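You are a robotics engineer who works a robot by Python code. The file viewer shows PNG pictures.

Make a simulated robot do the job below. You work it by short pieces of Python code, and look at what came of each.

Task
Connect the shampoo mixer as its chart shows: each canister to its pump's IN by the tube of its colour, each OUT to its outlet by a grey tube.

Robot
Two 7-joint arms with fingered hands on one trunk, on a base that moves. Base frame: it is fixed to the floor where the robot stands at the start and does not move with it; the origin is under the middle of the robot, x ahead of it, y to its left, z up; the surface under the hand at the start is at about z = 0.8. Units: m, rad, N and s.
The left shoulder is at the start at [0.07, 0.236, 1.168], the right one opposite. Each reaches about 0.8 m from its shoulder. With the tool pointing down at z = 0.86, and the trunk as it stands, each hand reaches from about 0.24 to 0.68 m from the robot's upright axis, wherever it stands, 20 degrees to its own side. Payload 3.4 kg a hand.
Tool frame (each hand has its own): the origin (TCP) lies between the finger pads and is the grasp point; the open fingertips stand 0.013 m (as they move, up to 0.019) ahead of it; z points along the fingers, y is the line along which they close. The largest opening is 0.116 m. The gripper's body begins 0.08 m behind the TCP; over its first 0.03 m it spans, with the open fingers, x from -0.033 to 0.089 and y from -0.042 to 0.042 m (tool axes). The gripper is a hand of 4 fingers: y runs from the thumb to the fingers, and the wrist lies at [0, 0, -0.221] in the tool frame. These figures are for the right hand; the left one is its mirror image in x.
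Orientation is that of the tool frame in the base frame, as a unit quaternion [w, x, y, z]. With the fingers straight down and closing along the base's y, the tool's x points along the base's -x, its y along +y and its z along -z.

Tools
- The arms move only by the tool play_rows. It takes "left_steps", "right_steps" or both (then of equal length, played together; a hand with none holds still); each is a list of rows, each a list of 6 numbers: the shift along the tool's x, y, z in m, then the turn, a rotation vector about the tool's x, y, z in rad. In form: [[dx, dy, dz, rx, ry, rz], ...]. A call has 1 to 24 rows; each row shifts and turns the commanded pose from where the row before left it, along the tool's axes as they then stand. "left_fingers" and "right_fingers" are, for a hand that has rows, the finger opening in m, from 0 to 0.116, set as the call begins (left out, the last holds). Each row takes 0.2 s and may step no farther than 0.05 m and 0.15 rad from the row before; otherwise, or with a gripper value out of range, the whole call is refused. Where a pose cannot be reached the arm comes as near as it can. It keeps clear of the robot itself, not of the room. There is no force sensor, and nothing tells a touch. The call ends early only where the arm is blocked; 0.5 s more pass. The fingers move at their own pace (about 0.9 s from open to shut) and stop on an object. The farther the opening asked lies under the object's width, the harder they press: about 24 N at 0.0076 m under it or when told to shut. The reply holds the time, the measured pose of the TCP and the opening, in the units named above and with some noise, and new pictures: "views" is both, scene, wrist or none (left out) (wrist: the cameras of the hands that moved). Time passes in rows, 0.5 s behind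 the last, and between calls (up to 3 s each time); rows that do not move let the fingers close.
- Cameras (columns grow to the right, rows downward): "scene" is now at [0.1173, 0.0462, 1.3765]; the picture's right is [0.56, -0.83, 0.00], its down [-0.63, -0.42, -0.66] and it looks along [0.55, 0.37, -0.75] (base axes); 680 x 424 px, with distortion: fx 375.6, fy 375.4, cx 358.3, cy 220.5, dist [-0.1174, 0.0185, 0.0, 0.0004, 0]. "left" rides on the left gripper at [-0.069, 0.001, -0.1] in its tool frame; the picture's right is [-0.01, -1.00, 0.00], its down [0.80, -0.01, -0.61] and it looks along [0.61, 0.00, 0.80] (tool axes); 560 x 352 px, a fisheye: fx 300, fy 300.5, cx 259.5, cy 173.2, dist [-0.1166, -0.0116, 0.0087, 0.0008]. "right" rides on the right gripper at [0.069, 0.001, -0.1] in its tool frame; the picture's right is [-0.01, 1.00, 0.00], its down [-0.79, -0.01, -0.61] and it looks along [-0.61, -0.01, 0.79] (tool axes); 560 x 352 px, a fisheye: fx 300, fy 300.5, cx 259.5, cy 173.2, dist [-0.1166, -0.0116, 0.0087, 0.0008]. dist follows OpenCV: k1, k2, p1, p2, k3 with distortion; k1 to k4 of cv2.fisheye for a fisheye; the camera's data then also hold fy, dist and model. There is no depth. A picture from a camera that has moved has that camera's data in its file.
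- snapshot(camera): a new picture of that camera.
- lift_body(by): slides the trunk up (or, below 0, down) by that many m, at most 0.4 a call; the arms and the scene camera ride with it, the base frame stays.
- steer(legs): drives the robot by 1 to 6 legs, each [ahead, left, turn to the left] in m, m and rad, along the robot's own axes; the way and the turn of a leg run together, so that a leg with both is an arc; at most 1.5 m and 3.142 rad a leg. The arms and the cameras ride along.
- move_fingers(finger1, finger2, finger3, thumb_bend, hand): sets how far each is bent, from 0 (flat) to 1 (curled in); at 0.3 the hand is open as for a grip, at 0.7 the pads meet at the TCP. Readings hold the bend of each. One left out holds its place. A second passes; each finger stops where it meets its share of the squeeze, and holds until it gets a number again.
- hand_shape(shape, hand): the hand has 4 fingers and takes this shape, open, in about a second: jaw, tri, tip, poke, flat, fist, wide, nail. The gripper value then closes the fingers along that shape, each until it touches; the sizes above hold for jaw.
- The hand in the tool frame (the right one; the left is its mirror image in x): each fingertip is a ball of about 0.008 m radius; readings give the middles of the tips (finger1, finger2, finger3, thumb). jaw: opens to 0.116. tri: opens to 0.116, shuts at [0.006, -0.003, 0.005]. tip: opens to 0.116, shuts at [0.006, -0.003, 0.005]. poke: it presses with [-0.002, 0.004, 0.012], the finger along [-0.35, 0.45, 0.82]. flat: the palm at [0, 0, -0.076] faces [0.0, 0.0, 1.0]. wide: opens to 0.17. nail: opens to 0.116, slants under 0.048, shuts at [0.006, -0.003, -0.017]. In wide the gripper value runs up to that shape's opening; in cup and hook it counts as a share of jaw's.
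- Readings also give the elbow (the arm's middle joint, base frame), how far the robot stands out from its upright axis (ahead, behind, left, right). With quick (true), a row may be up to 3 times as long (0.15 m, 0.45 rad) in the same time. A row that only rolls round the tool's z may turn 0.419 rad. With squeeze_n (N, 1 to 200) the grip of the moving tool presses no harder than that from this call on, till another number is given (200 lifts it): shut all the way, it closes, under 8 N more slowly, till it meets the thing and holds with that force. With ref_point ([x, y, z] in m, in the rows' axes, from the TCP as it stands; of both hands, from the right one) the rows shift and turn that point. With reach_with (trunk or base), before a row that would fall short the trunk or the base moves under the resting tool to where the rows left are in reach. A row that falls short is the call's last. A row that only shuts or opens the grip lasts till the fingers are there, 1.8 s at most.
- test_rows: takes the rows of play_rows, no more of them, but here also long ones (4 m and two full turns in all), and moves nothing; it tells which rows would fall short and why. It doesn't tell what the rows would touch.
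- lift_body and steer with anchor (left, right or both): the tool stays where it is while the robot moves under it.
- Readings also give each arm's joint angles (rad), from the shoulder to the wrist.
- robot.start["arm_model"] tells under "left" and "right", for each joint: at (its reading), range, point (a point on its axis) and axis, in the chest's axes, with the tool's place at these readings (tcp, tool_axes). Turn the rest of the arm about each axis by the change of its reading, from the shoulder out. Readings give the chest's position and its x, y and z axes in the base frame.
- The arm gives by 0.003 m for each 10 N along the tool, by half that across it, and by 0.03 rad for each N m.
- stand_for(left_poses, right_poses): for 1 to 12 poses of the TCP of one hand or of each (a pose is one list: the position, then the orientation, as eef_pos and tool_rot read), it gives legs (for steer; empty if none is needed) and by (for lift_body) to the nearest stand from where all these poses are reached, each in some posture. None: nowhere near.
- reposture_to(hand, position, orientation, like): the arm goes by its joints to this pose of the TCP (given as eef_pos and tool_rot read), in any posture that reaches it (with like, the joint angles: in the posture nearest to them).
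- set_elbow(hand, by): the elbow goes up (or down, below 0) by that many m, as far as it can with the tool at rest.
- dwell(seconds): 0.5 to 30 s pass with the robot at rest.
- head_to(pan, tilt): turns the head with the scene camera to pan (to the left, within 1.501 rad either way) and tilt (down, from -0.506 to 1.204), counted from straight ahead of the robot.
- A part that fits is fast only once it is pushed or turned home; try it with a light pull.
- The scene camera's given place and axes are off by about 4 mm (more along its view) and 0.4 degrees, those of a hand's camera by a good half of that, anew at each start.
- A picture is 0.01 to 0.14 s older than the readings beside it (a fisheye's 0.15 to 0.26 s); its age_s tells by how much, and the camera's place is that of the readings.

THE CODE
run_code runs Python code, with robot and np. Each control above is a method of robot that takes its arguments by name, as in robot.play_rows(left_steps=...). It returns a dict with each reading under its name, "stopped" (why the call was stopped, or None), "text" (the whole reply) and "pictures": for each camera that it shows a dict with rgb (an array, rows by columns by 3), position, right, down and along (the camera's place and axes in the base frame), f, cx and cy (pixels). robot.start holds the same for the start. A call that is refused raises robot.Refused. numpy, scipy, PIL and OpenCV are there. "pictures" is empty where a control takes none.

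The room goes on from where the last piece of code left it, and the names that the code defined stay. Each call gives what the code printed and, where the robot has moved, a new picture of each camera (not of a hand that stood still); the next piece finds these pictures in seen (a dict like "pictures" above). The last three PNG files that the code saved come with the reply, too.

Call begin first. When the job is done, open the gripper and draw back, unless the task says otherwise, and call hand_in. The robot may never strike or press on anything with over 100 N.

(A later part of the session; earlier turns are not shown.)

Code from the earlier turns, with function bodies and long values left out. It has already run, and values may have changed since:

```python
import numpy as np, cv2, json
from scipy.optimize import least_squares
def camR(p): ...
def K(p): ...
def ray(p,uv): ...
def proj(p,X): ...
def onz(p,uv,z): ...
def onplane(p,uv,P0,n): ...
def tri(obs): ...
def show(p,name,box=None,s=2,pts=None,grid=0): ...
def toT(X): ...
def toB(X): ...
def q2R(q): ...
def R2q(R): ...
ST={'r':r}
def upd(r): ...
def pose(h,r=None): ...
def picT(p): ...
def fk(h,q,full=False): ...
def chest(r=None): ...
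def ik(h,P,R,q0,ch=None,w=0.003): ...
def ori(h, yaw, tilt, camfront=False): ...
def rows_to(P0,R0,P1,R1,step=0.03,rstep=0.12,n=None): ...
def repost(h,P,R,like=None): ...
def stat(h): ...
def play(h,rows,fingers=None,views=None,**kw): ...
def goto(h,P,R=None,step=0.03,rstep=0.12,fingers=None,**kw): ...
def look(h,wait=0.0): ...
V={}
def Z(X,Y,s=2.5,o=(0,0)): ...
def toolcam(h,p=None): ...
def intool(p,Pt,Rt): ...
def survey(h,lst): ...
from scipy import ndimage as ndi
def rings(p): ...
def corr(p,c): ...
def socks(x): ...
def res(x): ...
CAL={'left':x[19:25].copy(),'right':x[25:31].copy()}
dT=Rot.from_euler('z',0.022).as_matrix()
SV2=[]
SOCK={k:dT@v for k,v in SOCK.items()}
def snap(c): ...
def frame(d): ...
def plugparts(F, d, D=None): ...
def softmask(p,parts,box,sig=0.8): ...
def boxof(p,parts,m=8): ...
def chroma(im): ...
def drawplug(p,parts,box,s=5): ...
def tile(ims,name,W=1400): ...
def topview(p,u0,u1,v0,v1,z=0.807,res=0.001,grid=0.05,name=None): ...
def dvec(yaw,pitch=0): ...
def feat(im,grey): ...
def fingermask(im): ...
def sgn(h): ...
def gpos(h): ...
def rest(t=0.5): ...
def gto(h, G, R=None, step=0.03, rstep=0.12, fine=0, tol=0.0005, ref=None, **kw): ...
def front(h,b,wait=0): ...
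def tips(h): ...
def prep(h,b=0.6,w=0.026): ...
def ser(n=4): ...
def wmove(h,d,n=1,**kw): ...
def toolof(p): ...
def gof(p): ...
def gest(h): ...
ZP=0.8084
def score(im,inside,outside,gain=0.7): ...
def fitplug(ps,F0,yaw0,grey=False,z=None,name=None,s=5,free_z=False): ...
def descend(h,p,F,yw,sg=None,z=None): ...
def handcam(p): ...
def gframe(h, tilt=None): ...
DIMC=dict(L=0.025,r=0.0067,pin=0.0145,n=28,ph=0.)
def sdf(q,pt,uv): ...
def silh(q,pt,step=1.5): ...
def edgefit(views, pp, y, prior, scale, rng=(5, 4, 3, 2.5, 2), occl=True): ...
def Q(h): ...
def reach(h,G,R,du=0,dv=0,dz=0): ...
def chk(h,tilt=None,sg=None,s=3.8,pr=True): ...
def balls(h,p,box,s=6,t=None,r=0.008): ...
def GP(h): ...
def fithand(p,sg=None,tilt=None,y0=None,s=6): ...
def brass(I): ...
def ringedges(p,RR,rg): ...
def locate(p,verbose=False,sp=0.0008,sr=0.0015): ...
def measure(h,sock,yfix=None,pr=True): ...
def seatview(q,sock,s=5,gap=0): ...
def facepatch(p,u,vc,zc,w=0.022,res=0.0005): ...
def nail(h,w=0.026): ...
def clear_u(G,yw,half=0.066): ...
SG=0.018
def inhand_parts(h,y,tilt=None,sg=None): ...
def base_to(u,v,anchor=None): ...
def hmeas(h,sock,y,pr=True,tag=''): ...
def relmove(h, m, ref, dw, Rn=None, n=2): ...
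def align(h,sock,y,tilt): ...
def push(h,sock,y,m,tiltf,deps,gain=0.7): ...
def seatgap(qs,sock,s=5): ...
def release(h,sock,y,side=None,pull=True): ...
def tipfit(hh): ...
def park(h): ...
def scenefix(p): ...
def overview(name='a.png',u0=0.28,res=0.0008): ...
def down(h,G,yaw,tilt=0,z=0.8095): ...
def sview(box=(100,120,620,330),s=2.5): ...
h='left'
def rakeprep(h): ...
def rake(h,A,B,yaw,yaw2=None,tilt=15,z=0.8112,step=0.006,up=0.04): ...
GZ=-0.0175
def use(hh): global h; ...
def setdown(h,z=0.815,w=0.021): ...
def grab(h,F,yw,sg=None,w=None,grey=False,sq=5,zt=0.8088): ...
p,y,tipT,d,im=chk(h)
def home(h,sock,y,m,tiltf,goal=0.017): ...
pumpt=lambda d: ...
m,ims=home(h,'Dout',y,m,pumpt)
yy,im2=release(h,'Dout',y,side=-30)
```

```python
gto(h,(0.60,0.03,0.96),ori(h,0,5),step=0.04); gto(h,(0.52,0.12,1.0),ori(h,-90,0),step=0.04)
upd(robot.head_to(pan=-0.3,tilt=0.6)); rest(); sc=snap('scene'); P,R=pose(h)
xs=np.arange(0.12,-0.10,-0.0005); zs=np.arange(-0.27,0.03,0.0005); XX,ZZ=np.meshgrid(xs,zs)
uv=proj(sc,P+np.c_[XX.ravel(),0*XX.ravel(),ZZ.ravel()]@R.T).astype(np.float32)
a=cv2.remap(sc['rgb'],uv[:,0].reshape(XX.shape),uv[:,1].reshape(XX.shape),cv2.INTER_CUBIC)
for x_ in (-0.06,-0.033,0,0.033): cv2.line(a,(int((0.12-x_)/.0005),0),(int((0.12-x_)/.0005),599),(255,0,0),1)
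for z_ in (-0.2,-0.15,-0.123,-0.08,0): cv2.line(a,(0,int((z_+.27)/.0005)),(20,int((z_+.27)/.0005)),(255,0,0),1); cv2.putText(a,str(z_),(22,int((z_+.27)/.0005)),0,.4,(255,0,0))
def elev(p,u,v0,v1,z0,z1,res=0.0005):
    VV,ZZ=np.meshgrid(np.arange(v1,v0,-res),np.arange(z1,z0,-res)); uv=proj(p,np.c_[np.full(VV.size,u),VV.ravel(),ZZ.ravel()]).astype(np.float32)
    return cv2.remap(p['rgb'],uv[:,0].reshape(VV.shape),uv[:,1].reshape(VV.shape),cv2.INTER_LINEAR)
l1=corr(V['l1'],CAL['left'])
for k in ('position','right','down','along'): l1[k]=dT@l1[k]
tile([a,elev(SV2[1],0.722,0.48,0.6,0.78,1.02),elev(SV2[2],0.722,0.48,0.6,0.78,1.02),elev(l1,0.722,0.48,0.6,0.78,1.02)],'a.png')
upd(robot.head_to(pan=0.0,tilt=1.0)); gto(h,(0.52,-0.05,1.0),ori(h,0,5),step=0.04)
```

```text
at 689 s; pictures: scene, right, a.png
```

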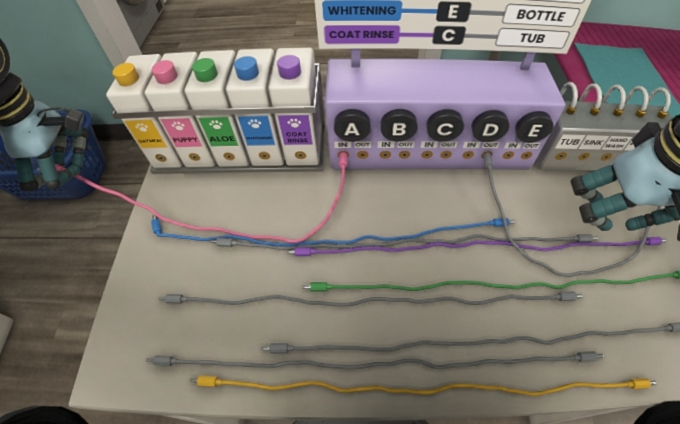

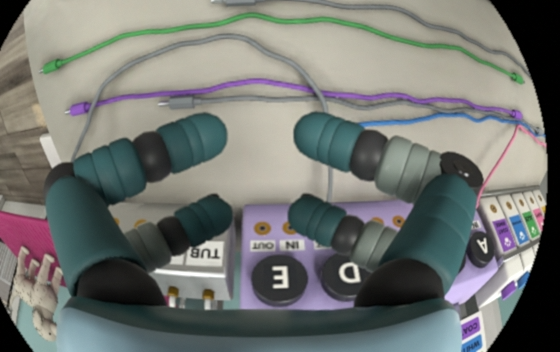

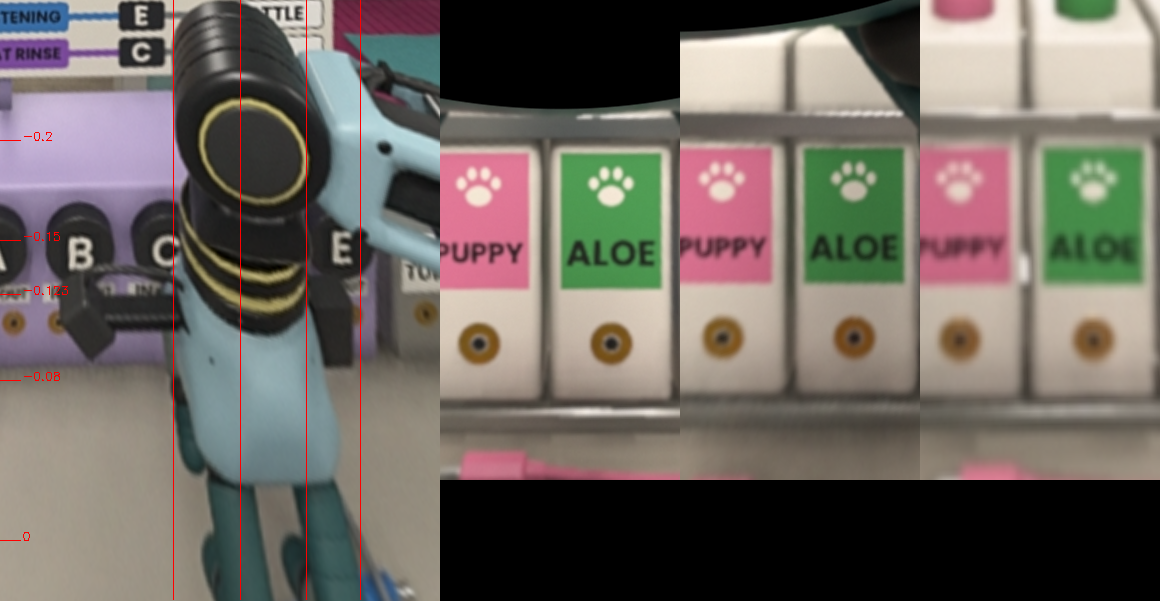

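```python
use('left'); chk(h)
gto(h,(0.60,0.70,0.93),ori(h,45,0),step=0.02,rstep=0.1)
gto(h,(0.61,0.62,0.90),ori(h,0,0),step=0.02,rstep=0.1)
gto(h,(0.645,0.582,0.85),ori(h,0,0),step=0.015); rest()
p,y,tipT,d,im=chk(h)
m,ims=align(h,'Puppy',y,3); tile([im]+ims,'a.png')
```

```text
t 689.0 plug [-0.2  0.3 -0.4] [-2.3  0.6] sep 26.7 tipz [-18.4 -18.4] tipy [ 13.2 -13.5]
t 696.2 plug [-0.3  0.3 -0.3] [0.2 2.4] sep 26.7 tipz [-18.4 -18.4] tipy [ 13.2 -13.5]
a0 depth -11.0 tip [-1.   0.5] C [-1.1 -2.7] tilt 3.1 edges 52 sep 26.7 vis-pic [ 0.3 -2.4 -0.7]
a1 depth -5.3 tip [ 0.  -0.8] C [-0.2 -3.9] tilt 3.0 edges 57 sep 26.7 vis-pic [-0.  -1.1 -0.6]
a2 depth -1.8 tip [-0.5 -0.4] C [-0.7 -3.6] tilt 3.1 edges 58 sep 26.7 vis-pic [ 0.5  0.3 -0.3]
at 701 s; pictures: scene, left, a.png
```

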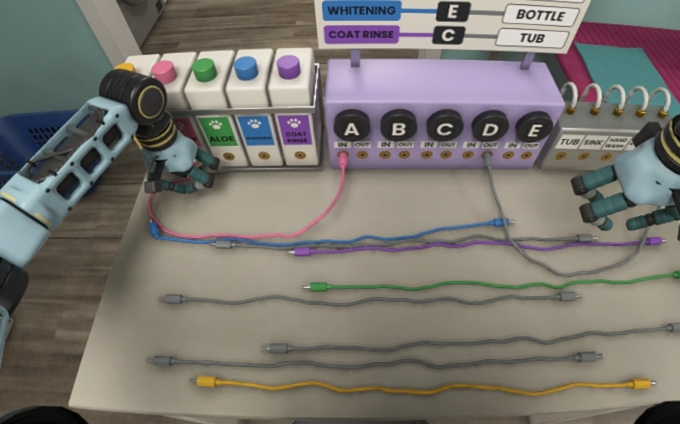

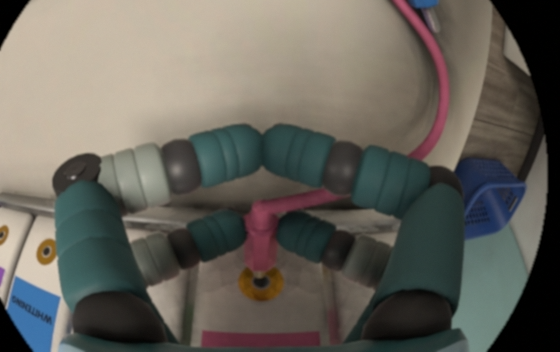

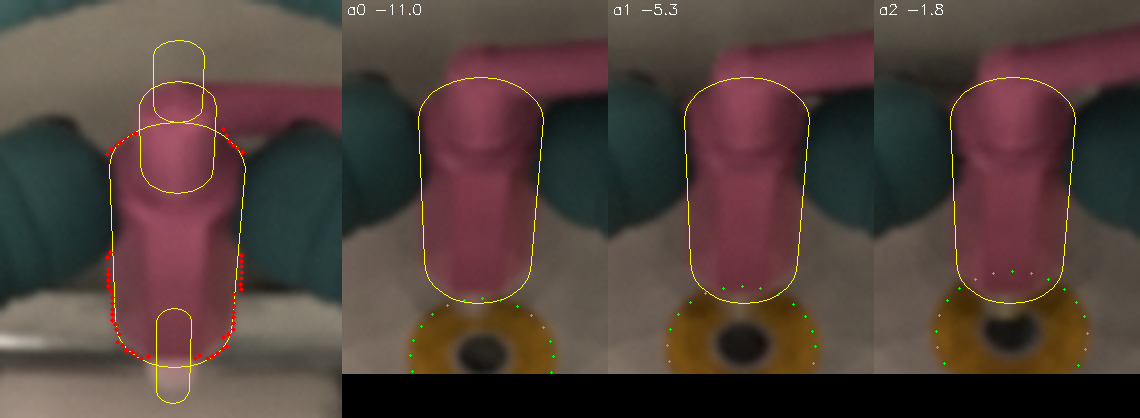

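```python
wmove(h,(-0.065,0,0.004),6); rest(); p,y,tipT,d,im=chk(h); p,y2,tipT,d,im2=chk(h); tile([im,im2],'a.png')
```

```text
t 703.2 plug [-0.  -0.1  0.1] [ 1.1 -3.3] sep 26.7 tipz [-18.4 -18.4] tipy [ 13.2 -13.5]
t 703.2 plug [-0.  -0.2  0.1] [ 1.4 -3.3] sep 26.7 tipz [-18.4 -18.4] tipy [ 13.2 -13.5]
at 703 s; pictures: scene, left, a.png
```

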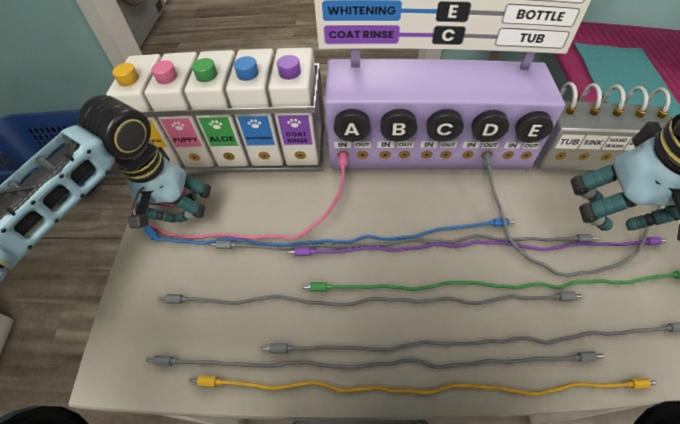

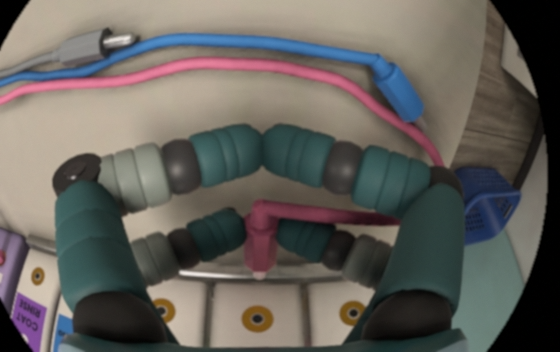

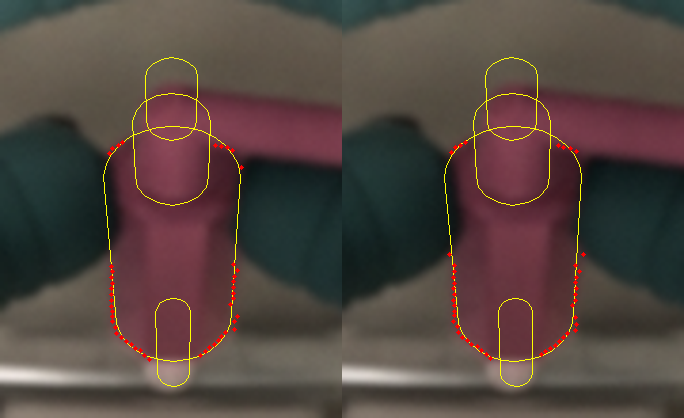

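```python
m,ims=align(h,'Puppy',y,4)
flat=lambda d: 4
m,im2=push(h,'Puppy',y,m,flat,(0.001,0.004,0.007,0.0095)); tile(ims[-1:]+im2,'a.png')
```

```text
a0 depth -13.0 tip [-1.3 -0.3] C [-1.4 -0.6] tilt 3.9 edges 85 sep 26.7 vis-pic [-0.3 -1.5 -0.7]
a1 depth -4.8 tip [-0.4 -0.7] C [-0.5 -1. ] tilt 3.9 edges 51 sep 26.7 vis-pic [-0.1 -2.2  0.9]
a2 depth -2.0 tip [-0.1  1. ] C [-0.1  0.6] tilt 4.0 edges 52 sep 26.7 vis-pic [0.3 0.8 0.1]
a3 depth -2.0 tip [ 0.4 -0.5] C [ 0.3 -0.9] tilt 3.9 edges 52 sep 26.7 vis-pic [ 0.2 -1.2  0. ]
p1 depth -0.1 tip [0.6 1.1] C [0.5 0.7] tilt 3.8 edges 51 sep 26.7 vis-pic [ 0.2 -1.6 -0.1]
p4 depth 3.0 tip [0.6 0.7] C [0.7 0.1] tilt 4.4 edges 54 sep 26.7 vis-pic [ 0.5 -0.6 -0.5]
p7 depth 8.0 tip [-0.4 -0.1] C [-0.5 -0.4] tilt 3.8 edges 60 sep 21.2 vis-pic [ 0.4 -0.6  0.2]
p10 depth 10.5 tip [0.1 0.6] C [0.1 0.2] tilt 4.0 edges 64 sep 21.2 vis-pic [ 0.2 -0.5 -0.6]
at 715 s; pictures: scene, left, a.png
```

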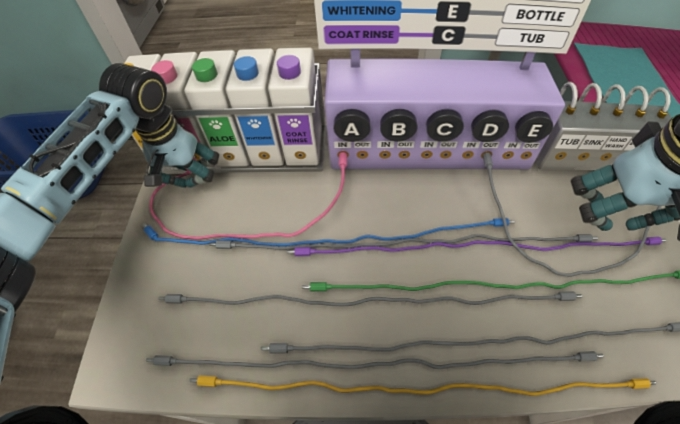

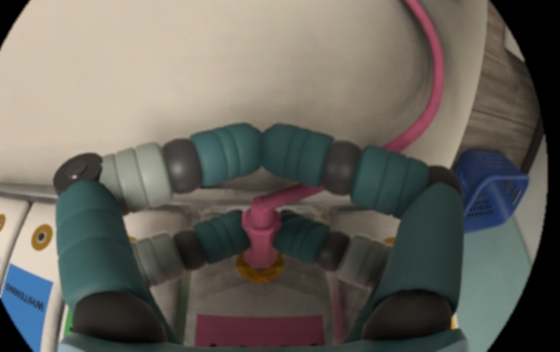

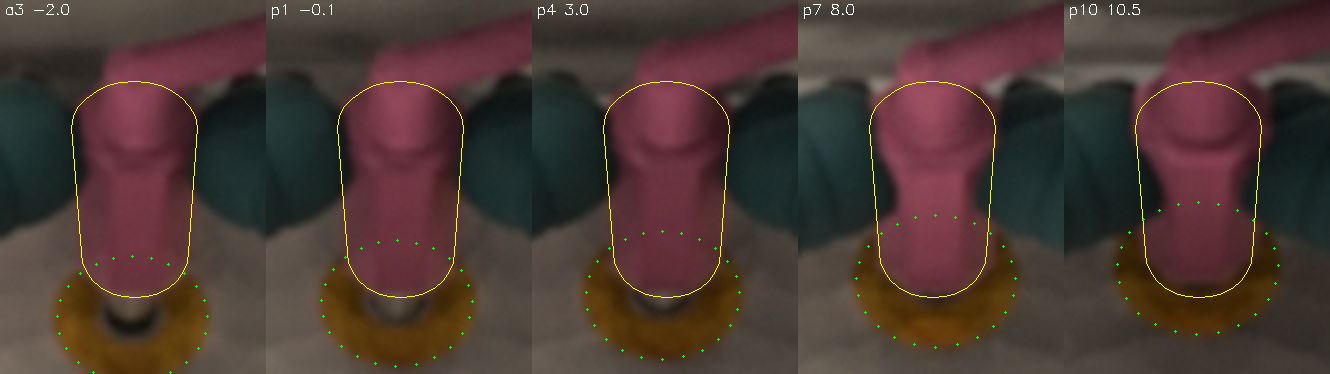

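```python
m,ims=home(h,'Puppy',y,m,flat); tile(ims,'a.png'); print(tips(h).tolist())
```

```text
p12 depth 11.2 tip [-0.1  0.8] C [-0.2  0.4] tilt 3.9 edges 64 sep 21.2 vis-pic [-0.1 -0.4 -0.7]
p14 depth 14.0 tip [-0.2  0.5] C [-0.1  0.1] tilt 4.0 edges 63 sep 21.2 vis-pic [-0.6 -0.7 -0.7]
p17 depth 16.9 tip [-0.1  0.8] C [-0.3  0.5] tilt 3.9 edges 61 sep 19.7 vis-pic [ 0.  -1.4 -1.4]
p18 depth 18.0 tip [0.2 0.7] C [0.4 0. ] tilt 4.4 edges 63 sep 19.7 vis-pic [-1.3 -0.1 -0.5]
[[-0.0197, 0.006, -0.0181], [0.0192, 0.0099, -0.0191], [0.0192, -0.0098, -0.0178], [-0.0191, -0.0053, -0.018]]
at 720 s; pictures: scene, left, a.png
```

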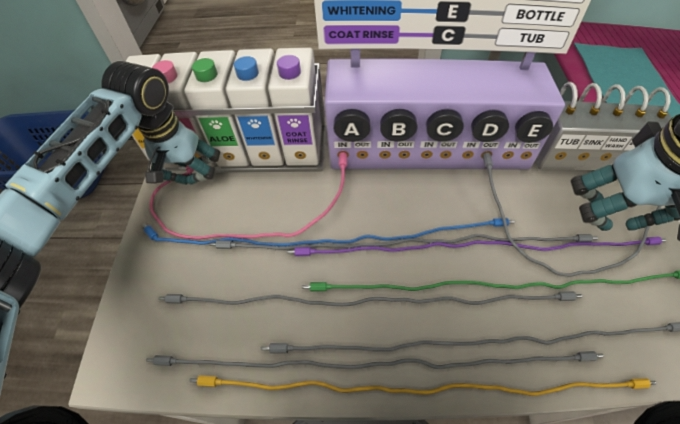

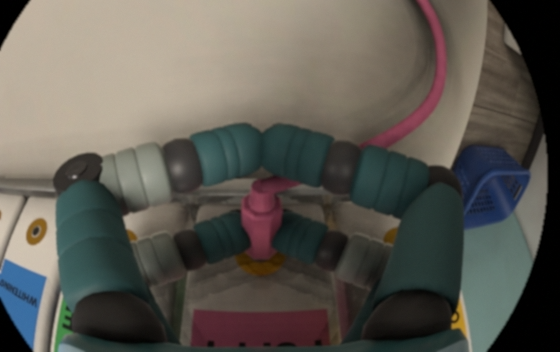

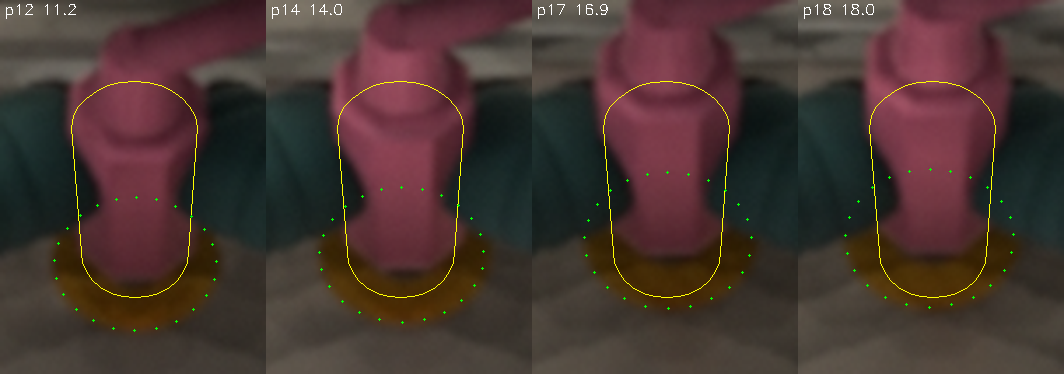

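```python
def plugdepth(q,sock,g0,s=4):
    pp=lambda y: plugparts(SOCK[sock]+dvec(y[1],y[2])*(-y[0]),dvec(y[1],y[2]),DIMC)
    y,E=edgefit([(q,q['rgb'])],pp,[g0,0,0],lambda y:[(y[0]-g0)/0.01,y[1]/1.5,y[2]/1.5],[.001,2,2],rng=(5,4,3,2))
    parts=pp(y); box=boxof(q,parts[:2],18); a=drawplug(q,parts[:2],box,s)
    for x_ in E[0]: cv2.circle(a,tuple(int(v) for v in (x_-box[:2]+.5)*s),1,(255,0,0),-1)
    print('gap %.1f'%(y[0]*1000),np.round(y[1:],1)); return y[0],a
wmove(h,(-0.001,0,0),1); play(h,[[0]*6],fingers=0.021); rest(0.5)
m=hmeas(h,'Puppy',y); gp,a=plugdepth(m['q'],'Puppy',0.008)
relmove(h,m,m['CT'],np.array([-gp-0.018,0,0])-m['C']); m=hmeas(h,'Puppy',y); gp,b=plugdepth(m['q'],'Puppy',gp); tile([a,b],'a.png')
```

```text
depth 18.3 tip [0.7 0.9] C [0.9 0.3] tilt 4.4 edges 70 sep 35.7 vis-pic [-0.8 -0.3 -0.5]
gap 6.5 [-3.1  2.6]
 depth 9.6 tip [-1.2 -0.3] C [-0.9 -0.8] tilt 4.2 edges 45 sep 35.7 vis-pic [ 0.7 -0.4 -0.7]
gap 5.3 [-3.7  1.1]
at 724 s; pictures: scene, left, a.png
```

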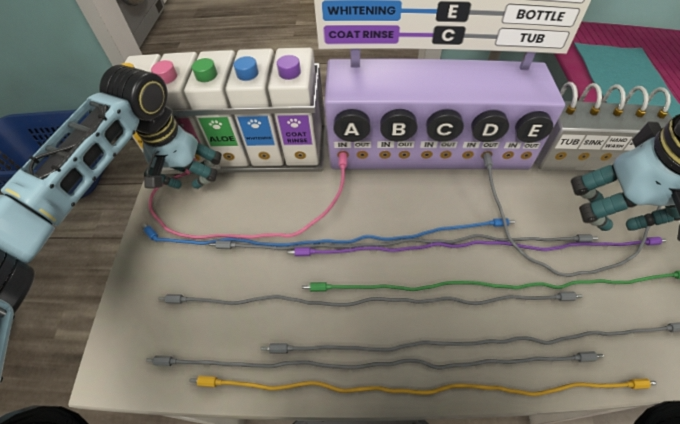

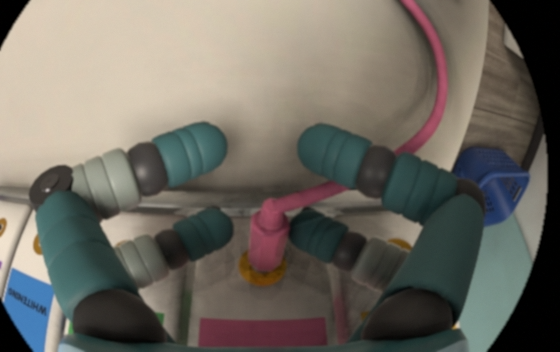

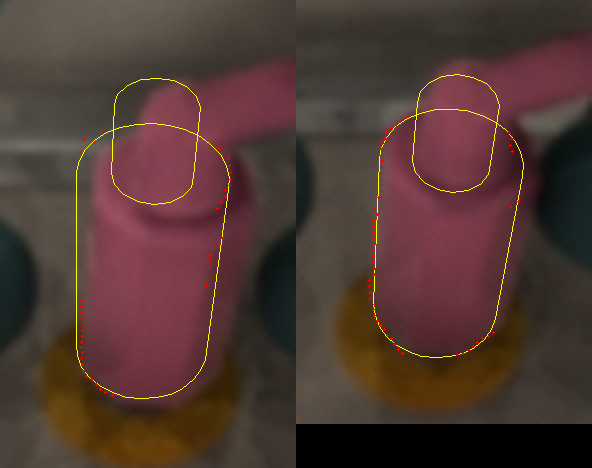

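```python
relmove(h,m,m['CT'],np.array([0,0.0012,0.0003]))
play(h,[[0]*6],fingers=0.0,squeeze_n=14); rest(0.7); m=hmeas(h,'Puppy',y,tag='grip'); ims=[m['im']]; m['c0']=0
m,im2=push(h,'Puppy',y,m,flat,(0.012,0.0145,0.0165,0.018)); tile(ims+im2,'a.png'); print(tips(h).tolist())
```

```text
grip depth 9.2 tip [ 0.9 -0.4] C [ 1.  -0.9] tilt 4.2 edges 59 sep 25.9 vis-pic [ 0.3 -1.1 -0.7]
p12 depth 10.0 tip [ 0.3 -0.2] C [ 0.1 -0.7] tilt 4.2 edges 60 sep 25.9 vis-pic [ 0.9 -0.6  0.1]
p14 depth 11.5 tip [ 0.8 -0.3] C [ 1.  -0.5] tilt 3.8 edges 61 sep 25.9 vis-pic [ 0.9 -0.6 -0.8]
p16 depth 18.9 tip [-0.6  0.6] C [-0.6  0. ] tilt 4.2 edges 58 sep 20.0 vis-pic [ 0.1  0.1 -0.4]
p18 depth 18.2 tip [-0.4  0.5] C [-0.5  0.4] tilt 3.6 edges 58 sep 20.0 vis-pic [-0.1 -1.3 -0.4]
[[-0.0185, 0.0062, -0.0198], [0.02, 0.0095, -0.0197], [0.0189, -0.0105, -0.019], [-0.0196, -0.0053, -0.0194]]
at 732 s; pictures: scene, left, a.png
```

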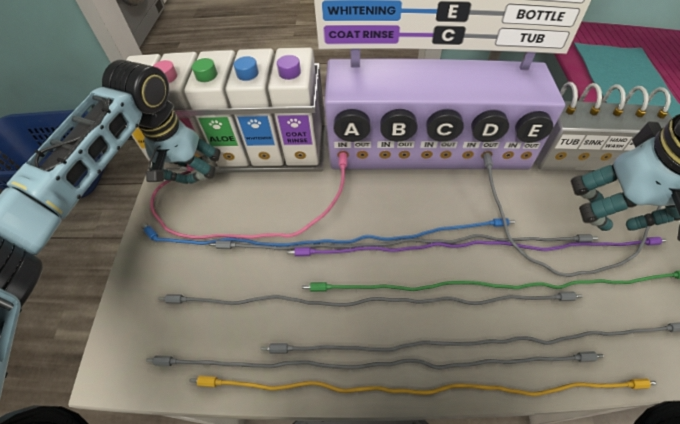

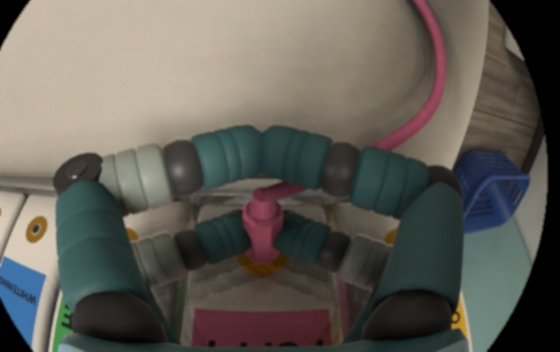

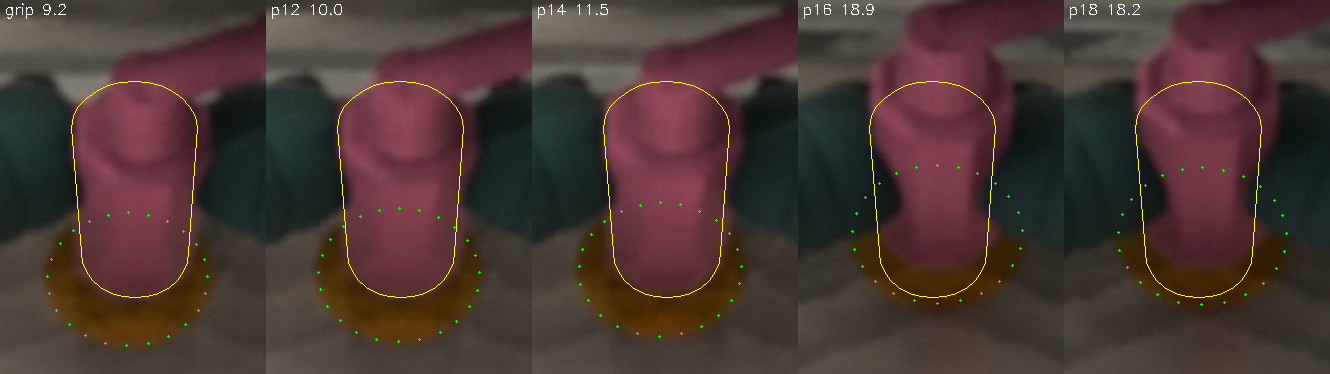

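```python
wmove(h,(-0.001,0,0),1); play(h,[[0]*6],fingers=0.021); rest(0.5)
wmove(h,(-0.012,0,0.024),4); rest(); q1=locate(snap(h))
gto(h,(0.668,0.555,0.885),ori(h,35,3),step=0.015); rest(); q2=locate(snap(h))
yy,ims=seatgap([q1,q2],'Puppy',6); tile(ims,'a.png')
```

```text
Puppy gap mm 1.9 yaw,pitch [ 0.8 -0.2] edges [72, 61]
at 739 s; pictures: scene, left, a.png
```

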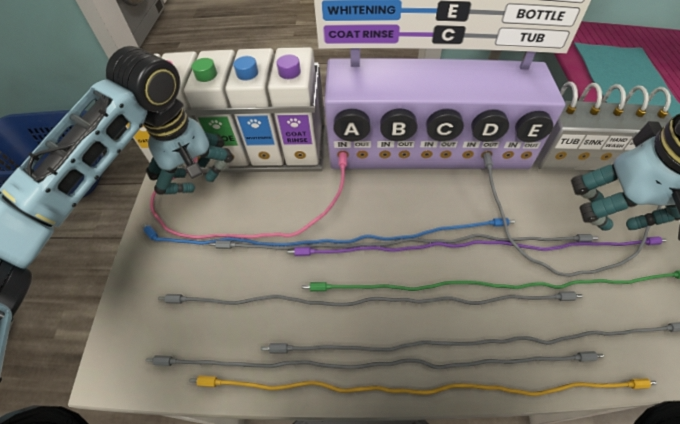

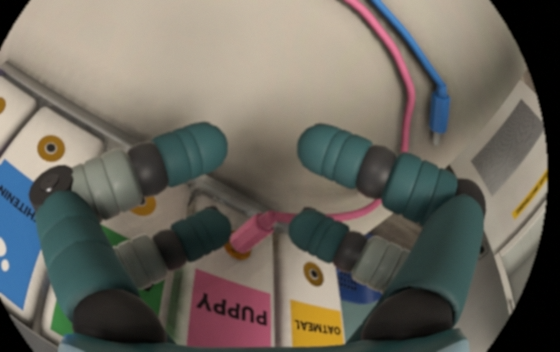

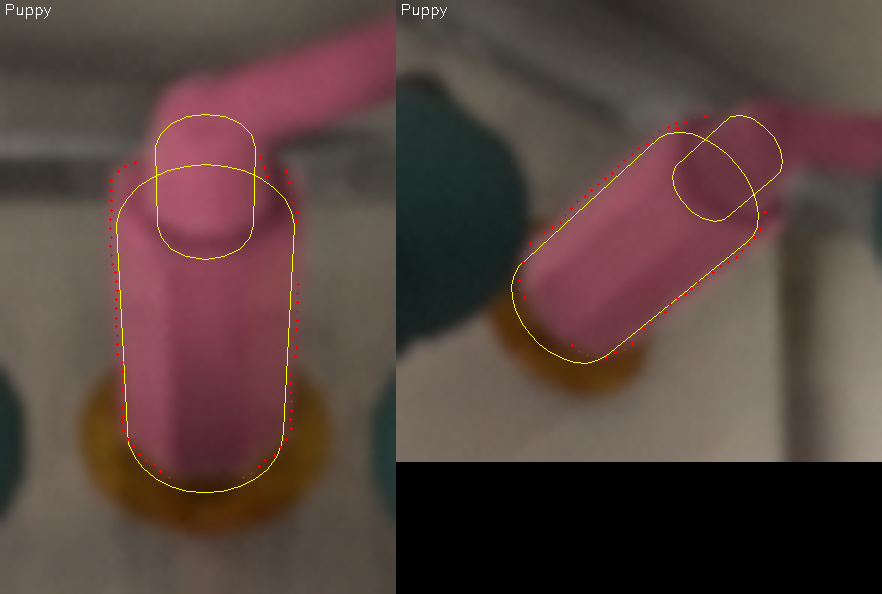

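```python
Y0=np.zeros(5)
def regrip(h,sock,gap,tilt,sq=14,sg=0.019):
    ST['sg']=sg; S=SOCK[sock]
    gto(h,(S[0]-gap-sg-0.008,S[1],0.872),ori(h,0,tilt),step=0.015); rest()
    for tz in (0.008,0.0,0.0):
        m=hmeas(h,sock,Y0,pr=False); e=np.array([-gap-sg-(0.002 if tz else 0),0,tz])-m['C']
        if np.linalg.norm(e)<0.0007: break
        relmove(h,m,m['CT'],e)
    play(h,[[0]*6],fingers=0.0,squeeze_n=sq); rest(0.7); m=hmeas(h,sock,Y0,tag='grip'); m['c0']=0; return m
m=regrip(h,'Puppy',0.002,4); ims=[m['im']]
for i in range(4):
    relmove(h,m,m['CT'],(0.002,0,0)); m=hmeas(h,'Puppy',Y0,tag='r%d'%i); ims.append(m['im'])
    if m['dep']>0.0162: break
tile(ims,'a.png')
```

```text
grip depth 11.1 tip [-0.1  1. ] C [-0.2 -1.2] tilt 3.6 edges 47 sep 24.0 vis-pic [-0.1 -1.1  0.7]
r0 depth 11.8 tip [-0.1  1.2] C [-0.1 -1. ] tilt 3.8 edges 52 sep 24.0 vis-pic [-0.1 -1.   0.9]
r1 depth 12.0 tip [0.3 1.5] C [ 0.3 -0.8] tilt 3.9 edges 49 sep 24.0 vis-pic [-0.2 -1.2  0.3]
r2 depth 15.3 tip [-0.   0.3] C [-0.1 -2. ] tilt 3.9 edges 53 sep 24.0 vis-pic [-0.3 -0.6  0.8]
r3 depth 16.2 tip [0.1 0.5] C [ 0.1 -1.8] tilt 3.9 edges 49 sep 24.0 vis-pic [ 0.8 -0.6 -0.4]
at 753 s; pictures: scene, left, a.png
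```

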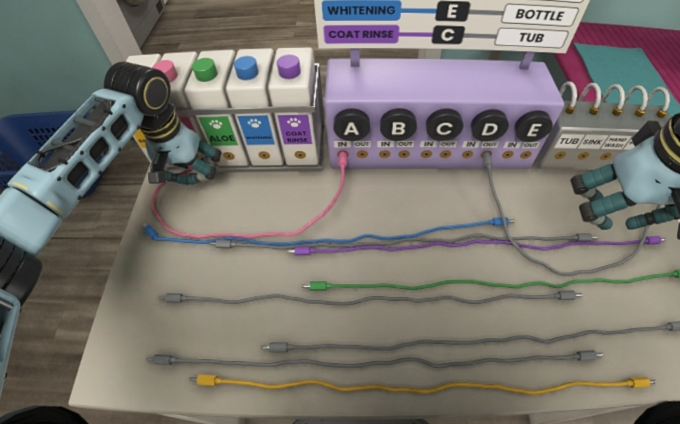

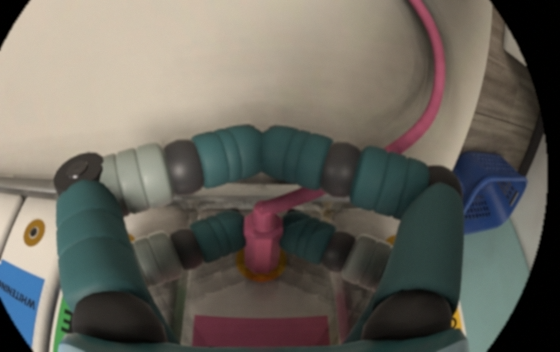

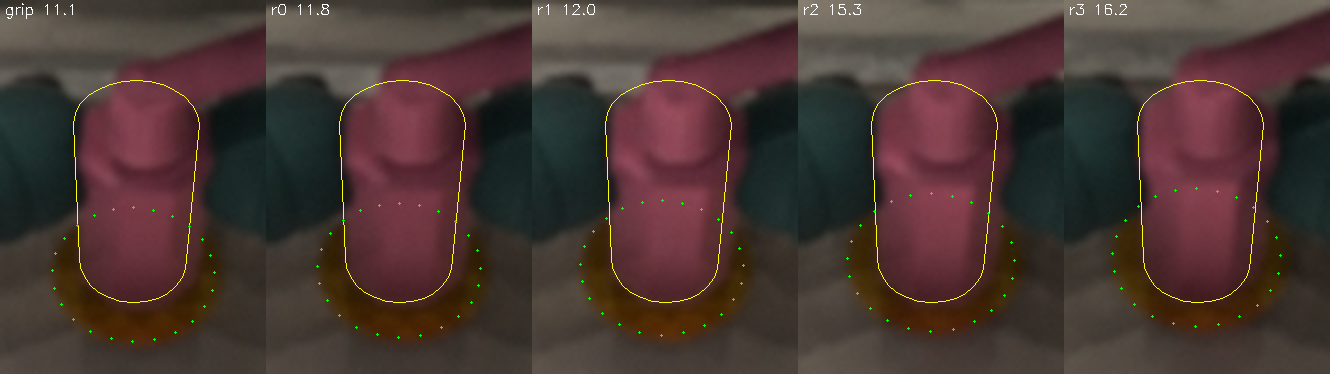

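```python
relmove(h,m,m['CT'],(0.002,0,0.0005)); m=hmeas(h,'Puppy',Y0,tag='r')
yy,ims=release(h,'Puppy',Y0,side=35); tile([m['im']]+ims,'a.png')
```

```text
r depth 18.1 tip [-0.1  0.4] C [-0.2 -1.9] tilt 3.9 edges 54 sep 24.0 vis-pic [-0.7 -1.3  0.4]
pull depth 16.5 tip [-0.2  0.4] C [-0.3 -1.6] tilt 3.6 edges 49 sep 24.0 vis-pic [ 0.4 -0.8  0.5]
hand came back 1.6 of 5 mm
Puppy gap mm -0.9 yaw,pitch [0.4 0.3] edges [62, 59]
at 764 s; pictures: scene, left, a.png
```

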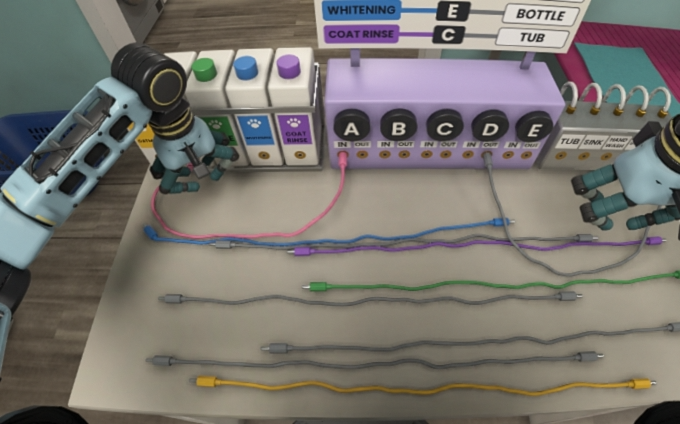

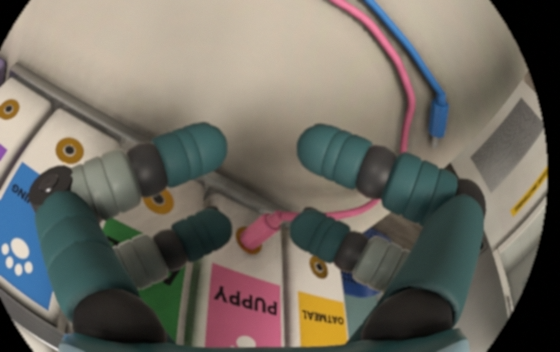

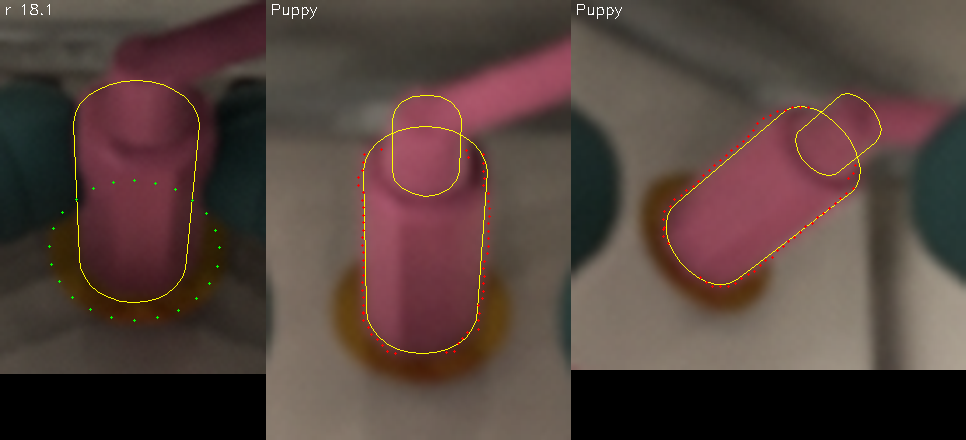

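```python
park('left'); park('right'); overview();
```

```text
at 773 s; pictures: scene, right, left, a.png
```

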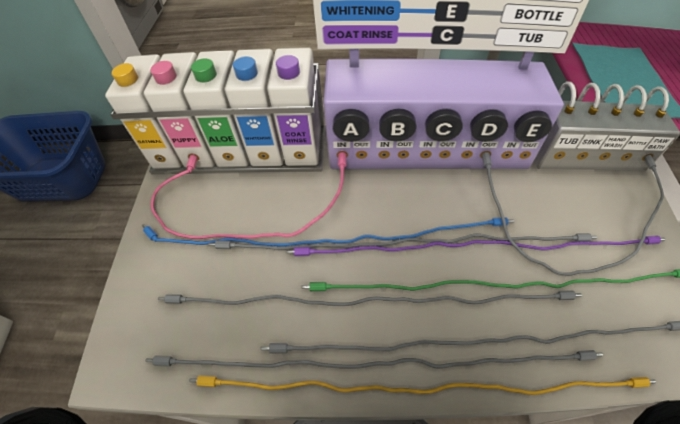

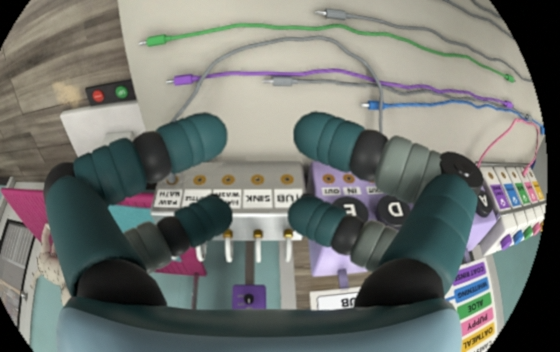

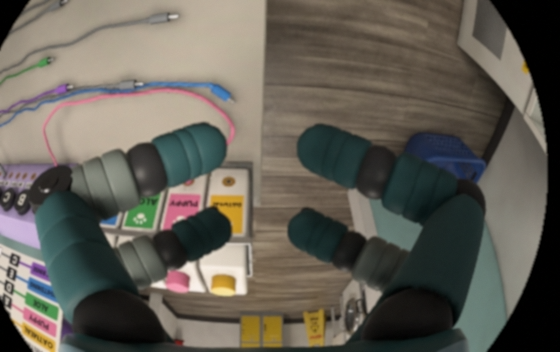

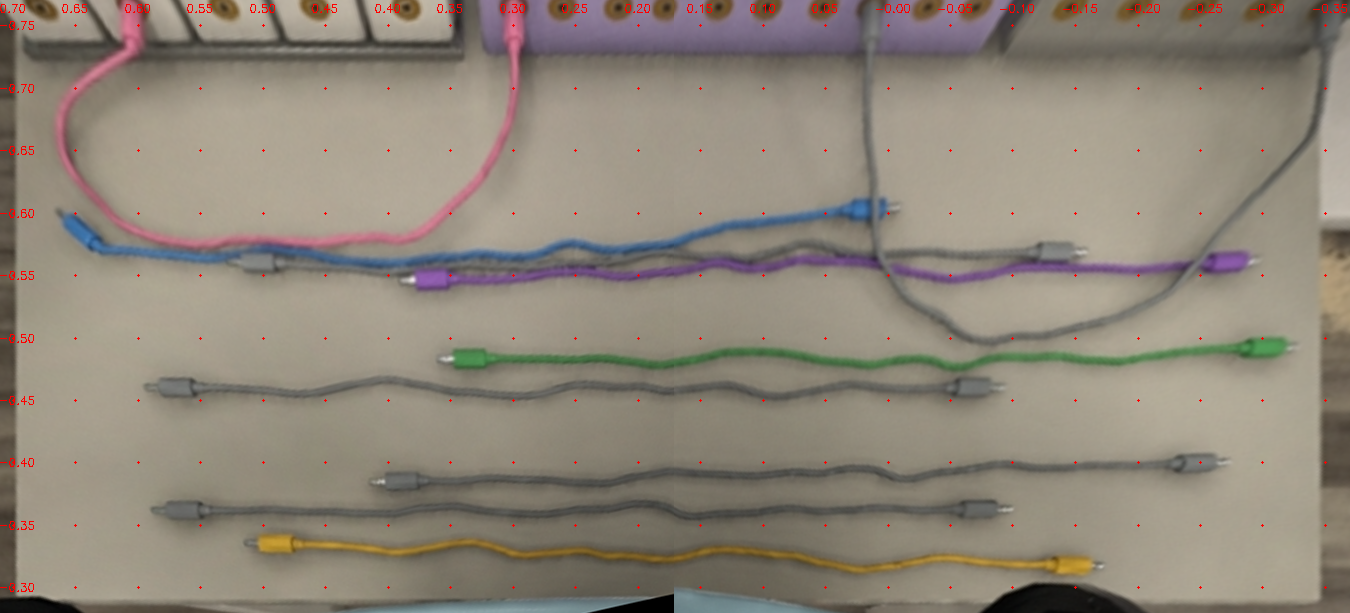

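```python
use('left'); gto(h,(0.54,0.64,0.95),ori(h,0,8),step=0.045)
def rakeprep(h):
    global GZ
    if ST['r'][h+'_shape']!='nail': nail(h,0.022)
    else: play(h,[[0]*6],fingers=0.03); rest(0.5)
    front(h,0.60,2.0); front(h,0.68,1.0); GZ=0.005; print(tips(h).tolist())
rakeprep(h)
gto(h,(0.63,0.645,0.885),ori(h,0,5)); rest()
q=locate(snap(h),True); topview(q,0.54,0.68,0.46,0.72,res=0.0003,grid=0.02,name='a.png');
```

```text
[[-0.019, 0.0224, -0.017], [0.0185, 0.011, 0.0052], [0.0192, -0.0109, 0.0039], [-0.019, -0.0229, -0.0168]]
rings ['Aloe', 'Oat'] 67 corr [ 0.4  0.3 -0.  -0.1  0.7  0.8] rms 0.19
at 784 s; pictures: scene, left, a.png
```

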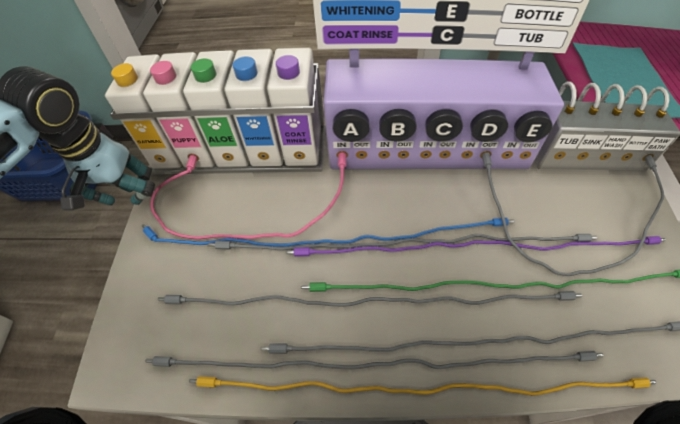

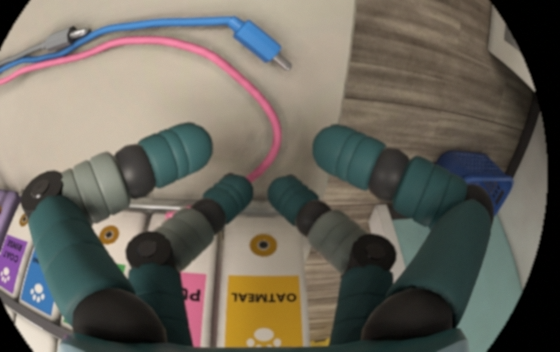

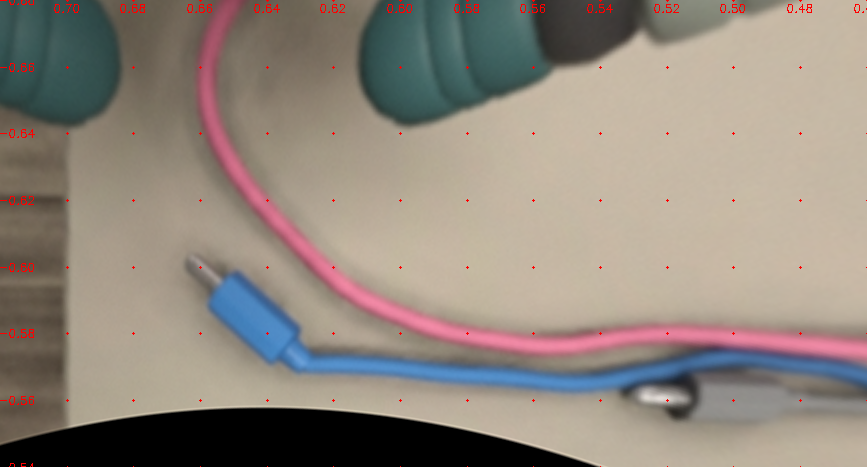

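```python
ims=rake(h,(0.616,0.668),(0.562,0.655),0,tilt=5,z=0.811,up=0.04)
gto(h,(0.60,0.63,0.885),ori(h,0,5)); rest()
q=locate(snap(h)); topview(q,0.50,0.64,0.46,0.72,res=0.0003,grid=0.02,name='a.png');
```

```text
down [0.6158 0.6679 0.812 ]
end [0.5595 0.6559 0.8119]
at 795 s; pictures: scene, left, a.png
```

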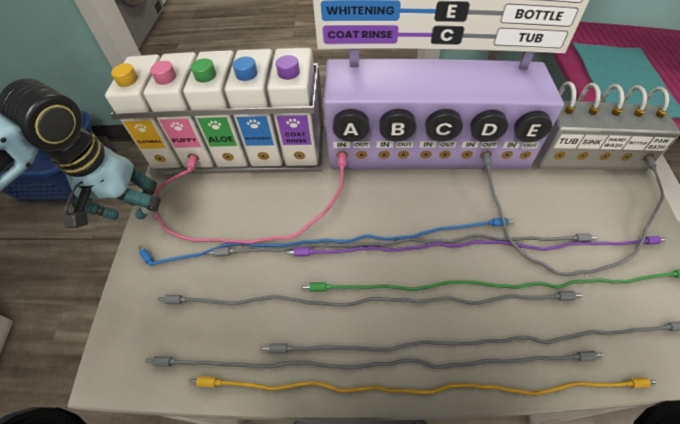

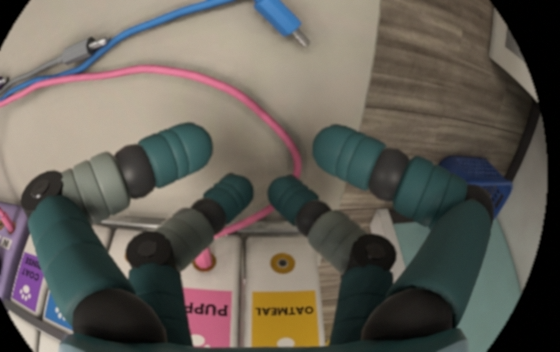

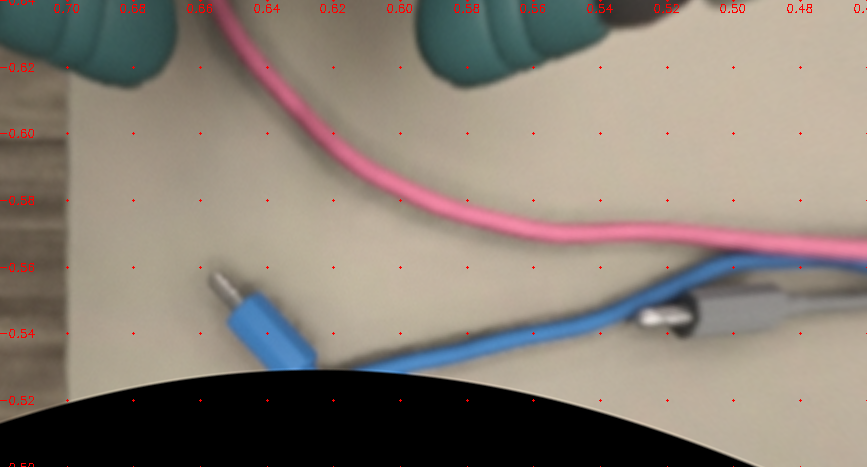

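```python
def pick(h,F0,yw0,grey=False,w=0.021,hover=0.87,sg=None):
    global GZ
    GZ=-0.0175; use(h); G=np.r_[F0[:2],0]-dvec(yw0)*SG
    g=gpos(h)
    if g[2]<0.88: gto(h,(g[0],g[1],0.89),None)
    if ST['r'][h+'_shape']!='nail': nail(h,w)
    else: play(h,[[0]*6],fingers=w+0.006); play(h,[[0]*6],fingers=w)
    gto(h,(G[0],G[1],0.91),ori(h,yw0,0),step=0.04); gto(h,(G[0],G[1],hover),ori(h,yw0,0)); rest(1.0)
    p=snap(h); F,yw,ims=fitplug(p,F0[:2],yw0,grey=grey,s=4); G=F-dvec(yw)*SG
    a=topview(p,G[0]-0.06,G[0]+0.06,G[1]-0.07,G[1]+0.07,res=0.0003,grid=0); t=tips(h); half=(t[:2,1].mean()-t[2:,1].mean())/2
    for s_ in (0,-0.038):
        for l in (-half,half):
            X=G+dvec(yw)*s_+dvec(yw+90)*l; cv2.circle(a,(int((G[1]+0.07-X[1])/.0003),int((G[0]+0.06-X[0])/.0003)),int(0.0075/.0003),(255,0,0),1)
    print('plug',F,round(yw,1),'max u %.3f'%clear_u(G,yw),'half %.4f'%half); ST['pk']=ims+[a]; tile(ST['pk'],'a.png'); return F,yw
F,yw=pick('left',(0.548,0.647),42)
```

```text
plug [0.5461 0.6477 0.8084] 44.9 max u 0.593 half 0.0185
at 803 s; pictures: scene, left, a.png
```

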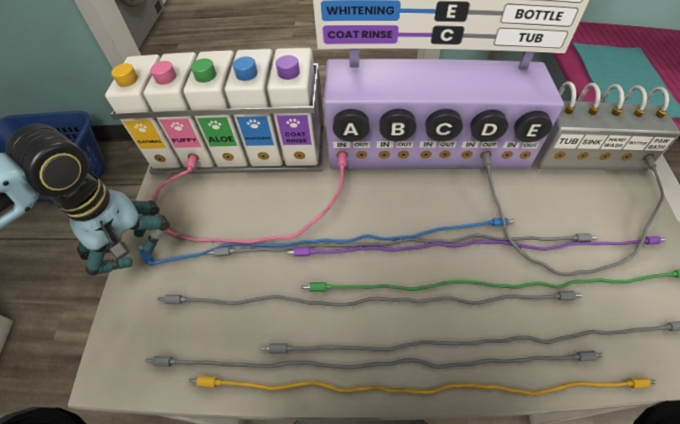

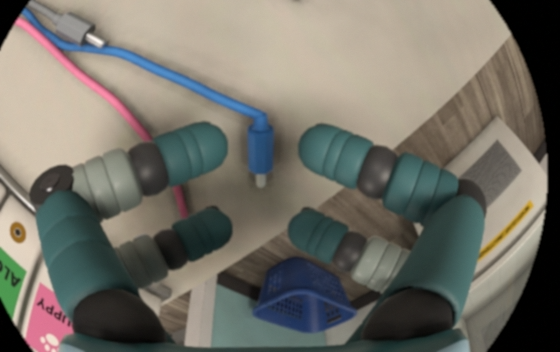

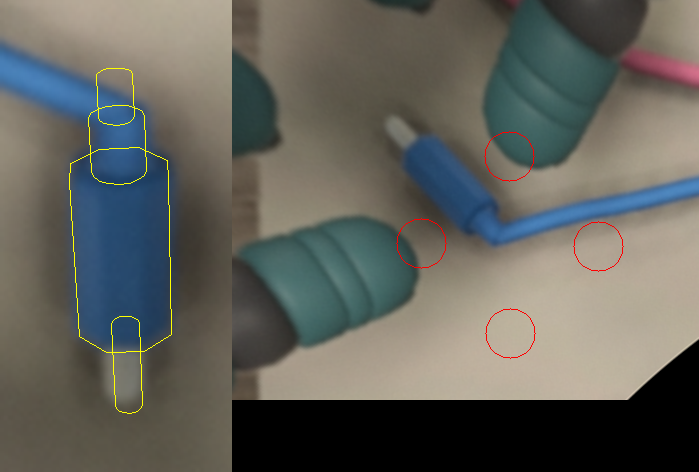

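```python
def fitplug(ps,F0,yaw0,grey=False,z=None,name=None,s=5,free_z=False):
    if isinstance(ps,dict): ps=[ps]
    y=np.array([F0[0],F0[1],yaw0/1000.]); z0=z or ZP
    pp=lambda y: plugparts([y[0],y[1],z0],dvec(y[2]*1000))
    for it in range(4):
        data=[]
        for p in ps:
            b=boxof(p,pp(y)[:2]+pp(y)[3:],14 if it==0 else 7); im=p['rgb'][b[1]:b[3],b[0]:b[2]]; m,sd=softmask(p,pp(y)[:1],b)
            ok=~ndi.binary_dilation(fingermask(im),iterations=2)
            sc=score(im,(sd<-2)&ok,(sd>4)&ok)
            ok&=(softmask(p,pp(y)[3:],b)[1]>1.5)|(sd<0)
            if it>0: ok&=(sd<5)
            data.append((p,b,sc,ok))
        sig=2.5 if it==0 else 1.0
        def f(y): return np.concatenate([((sc-softmask(p,pp(y)[:2],b,sig)[0])*ok).ravel() for p,b,sc,ok in data])
        y=least_squares(f,y,x_scale=[.001,.001,.003],max_nfev=25).x
    F=np.array([y[0],y[1],z0]); ims=[drawplug(p,pp(y)[:2]+pp(y)[3:],boxof(p,pp(y),16),s) for p in ps]
    if name: tile(ims,name)
    return F,y[2]*1000,ims
F,yw,ims=fitplug(snap(h),F[:2],yw); print(F,yw)
y=grab(h,F,yw)
```

```text
[0.5461 0.647  0.8084] 42.704731787993
down at [0.5321 0.632  0.8092] plug [0.5459 0.6456 0.8084] 43.5 hand yaw 43.4 sg 0.0189 lat 0.0009
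sep on table 26.0
t 810.8 plug [-0.1  0.3 -0.8] [-1.8  0.6] sep 26.0 tipz [-18.4 -18.2] tipy [ 12.9 -13.1]
at 811 s; pictures: scene, left, a.png
```

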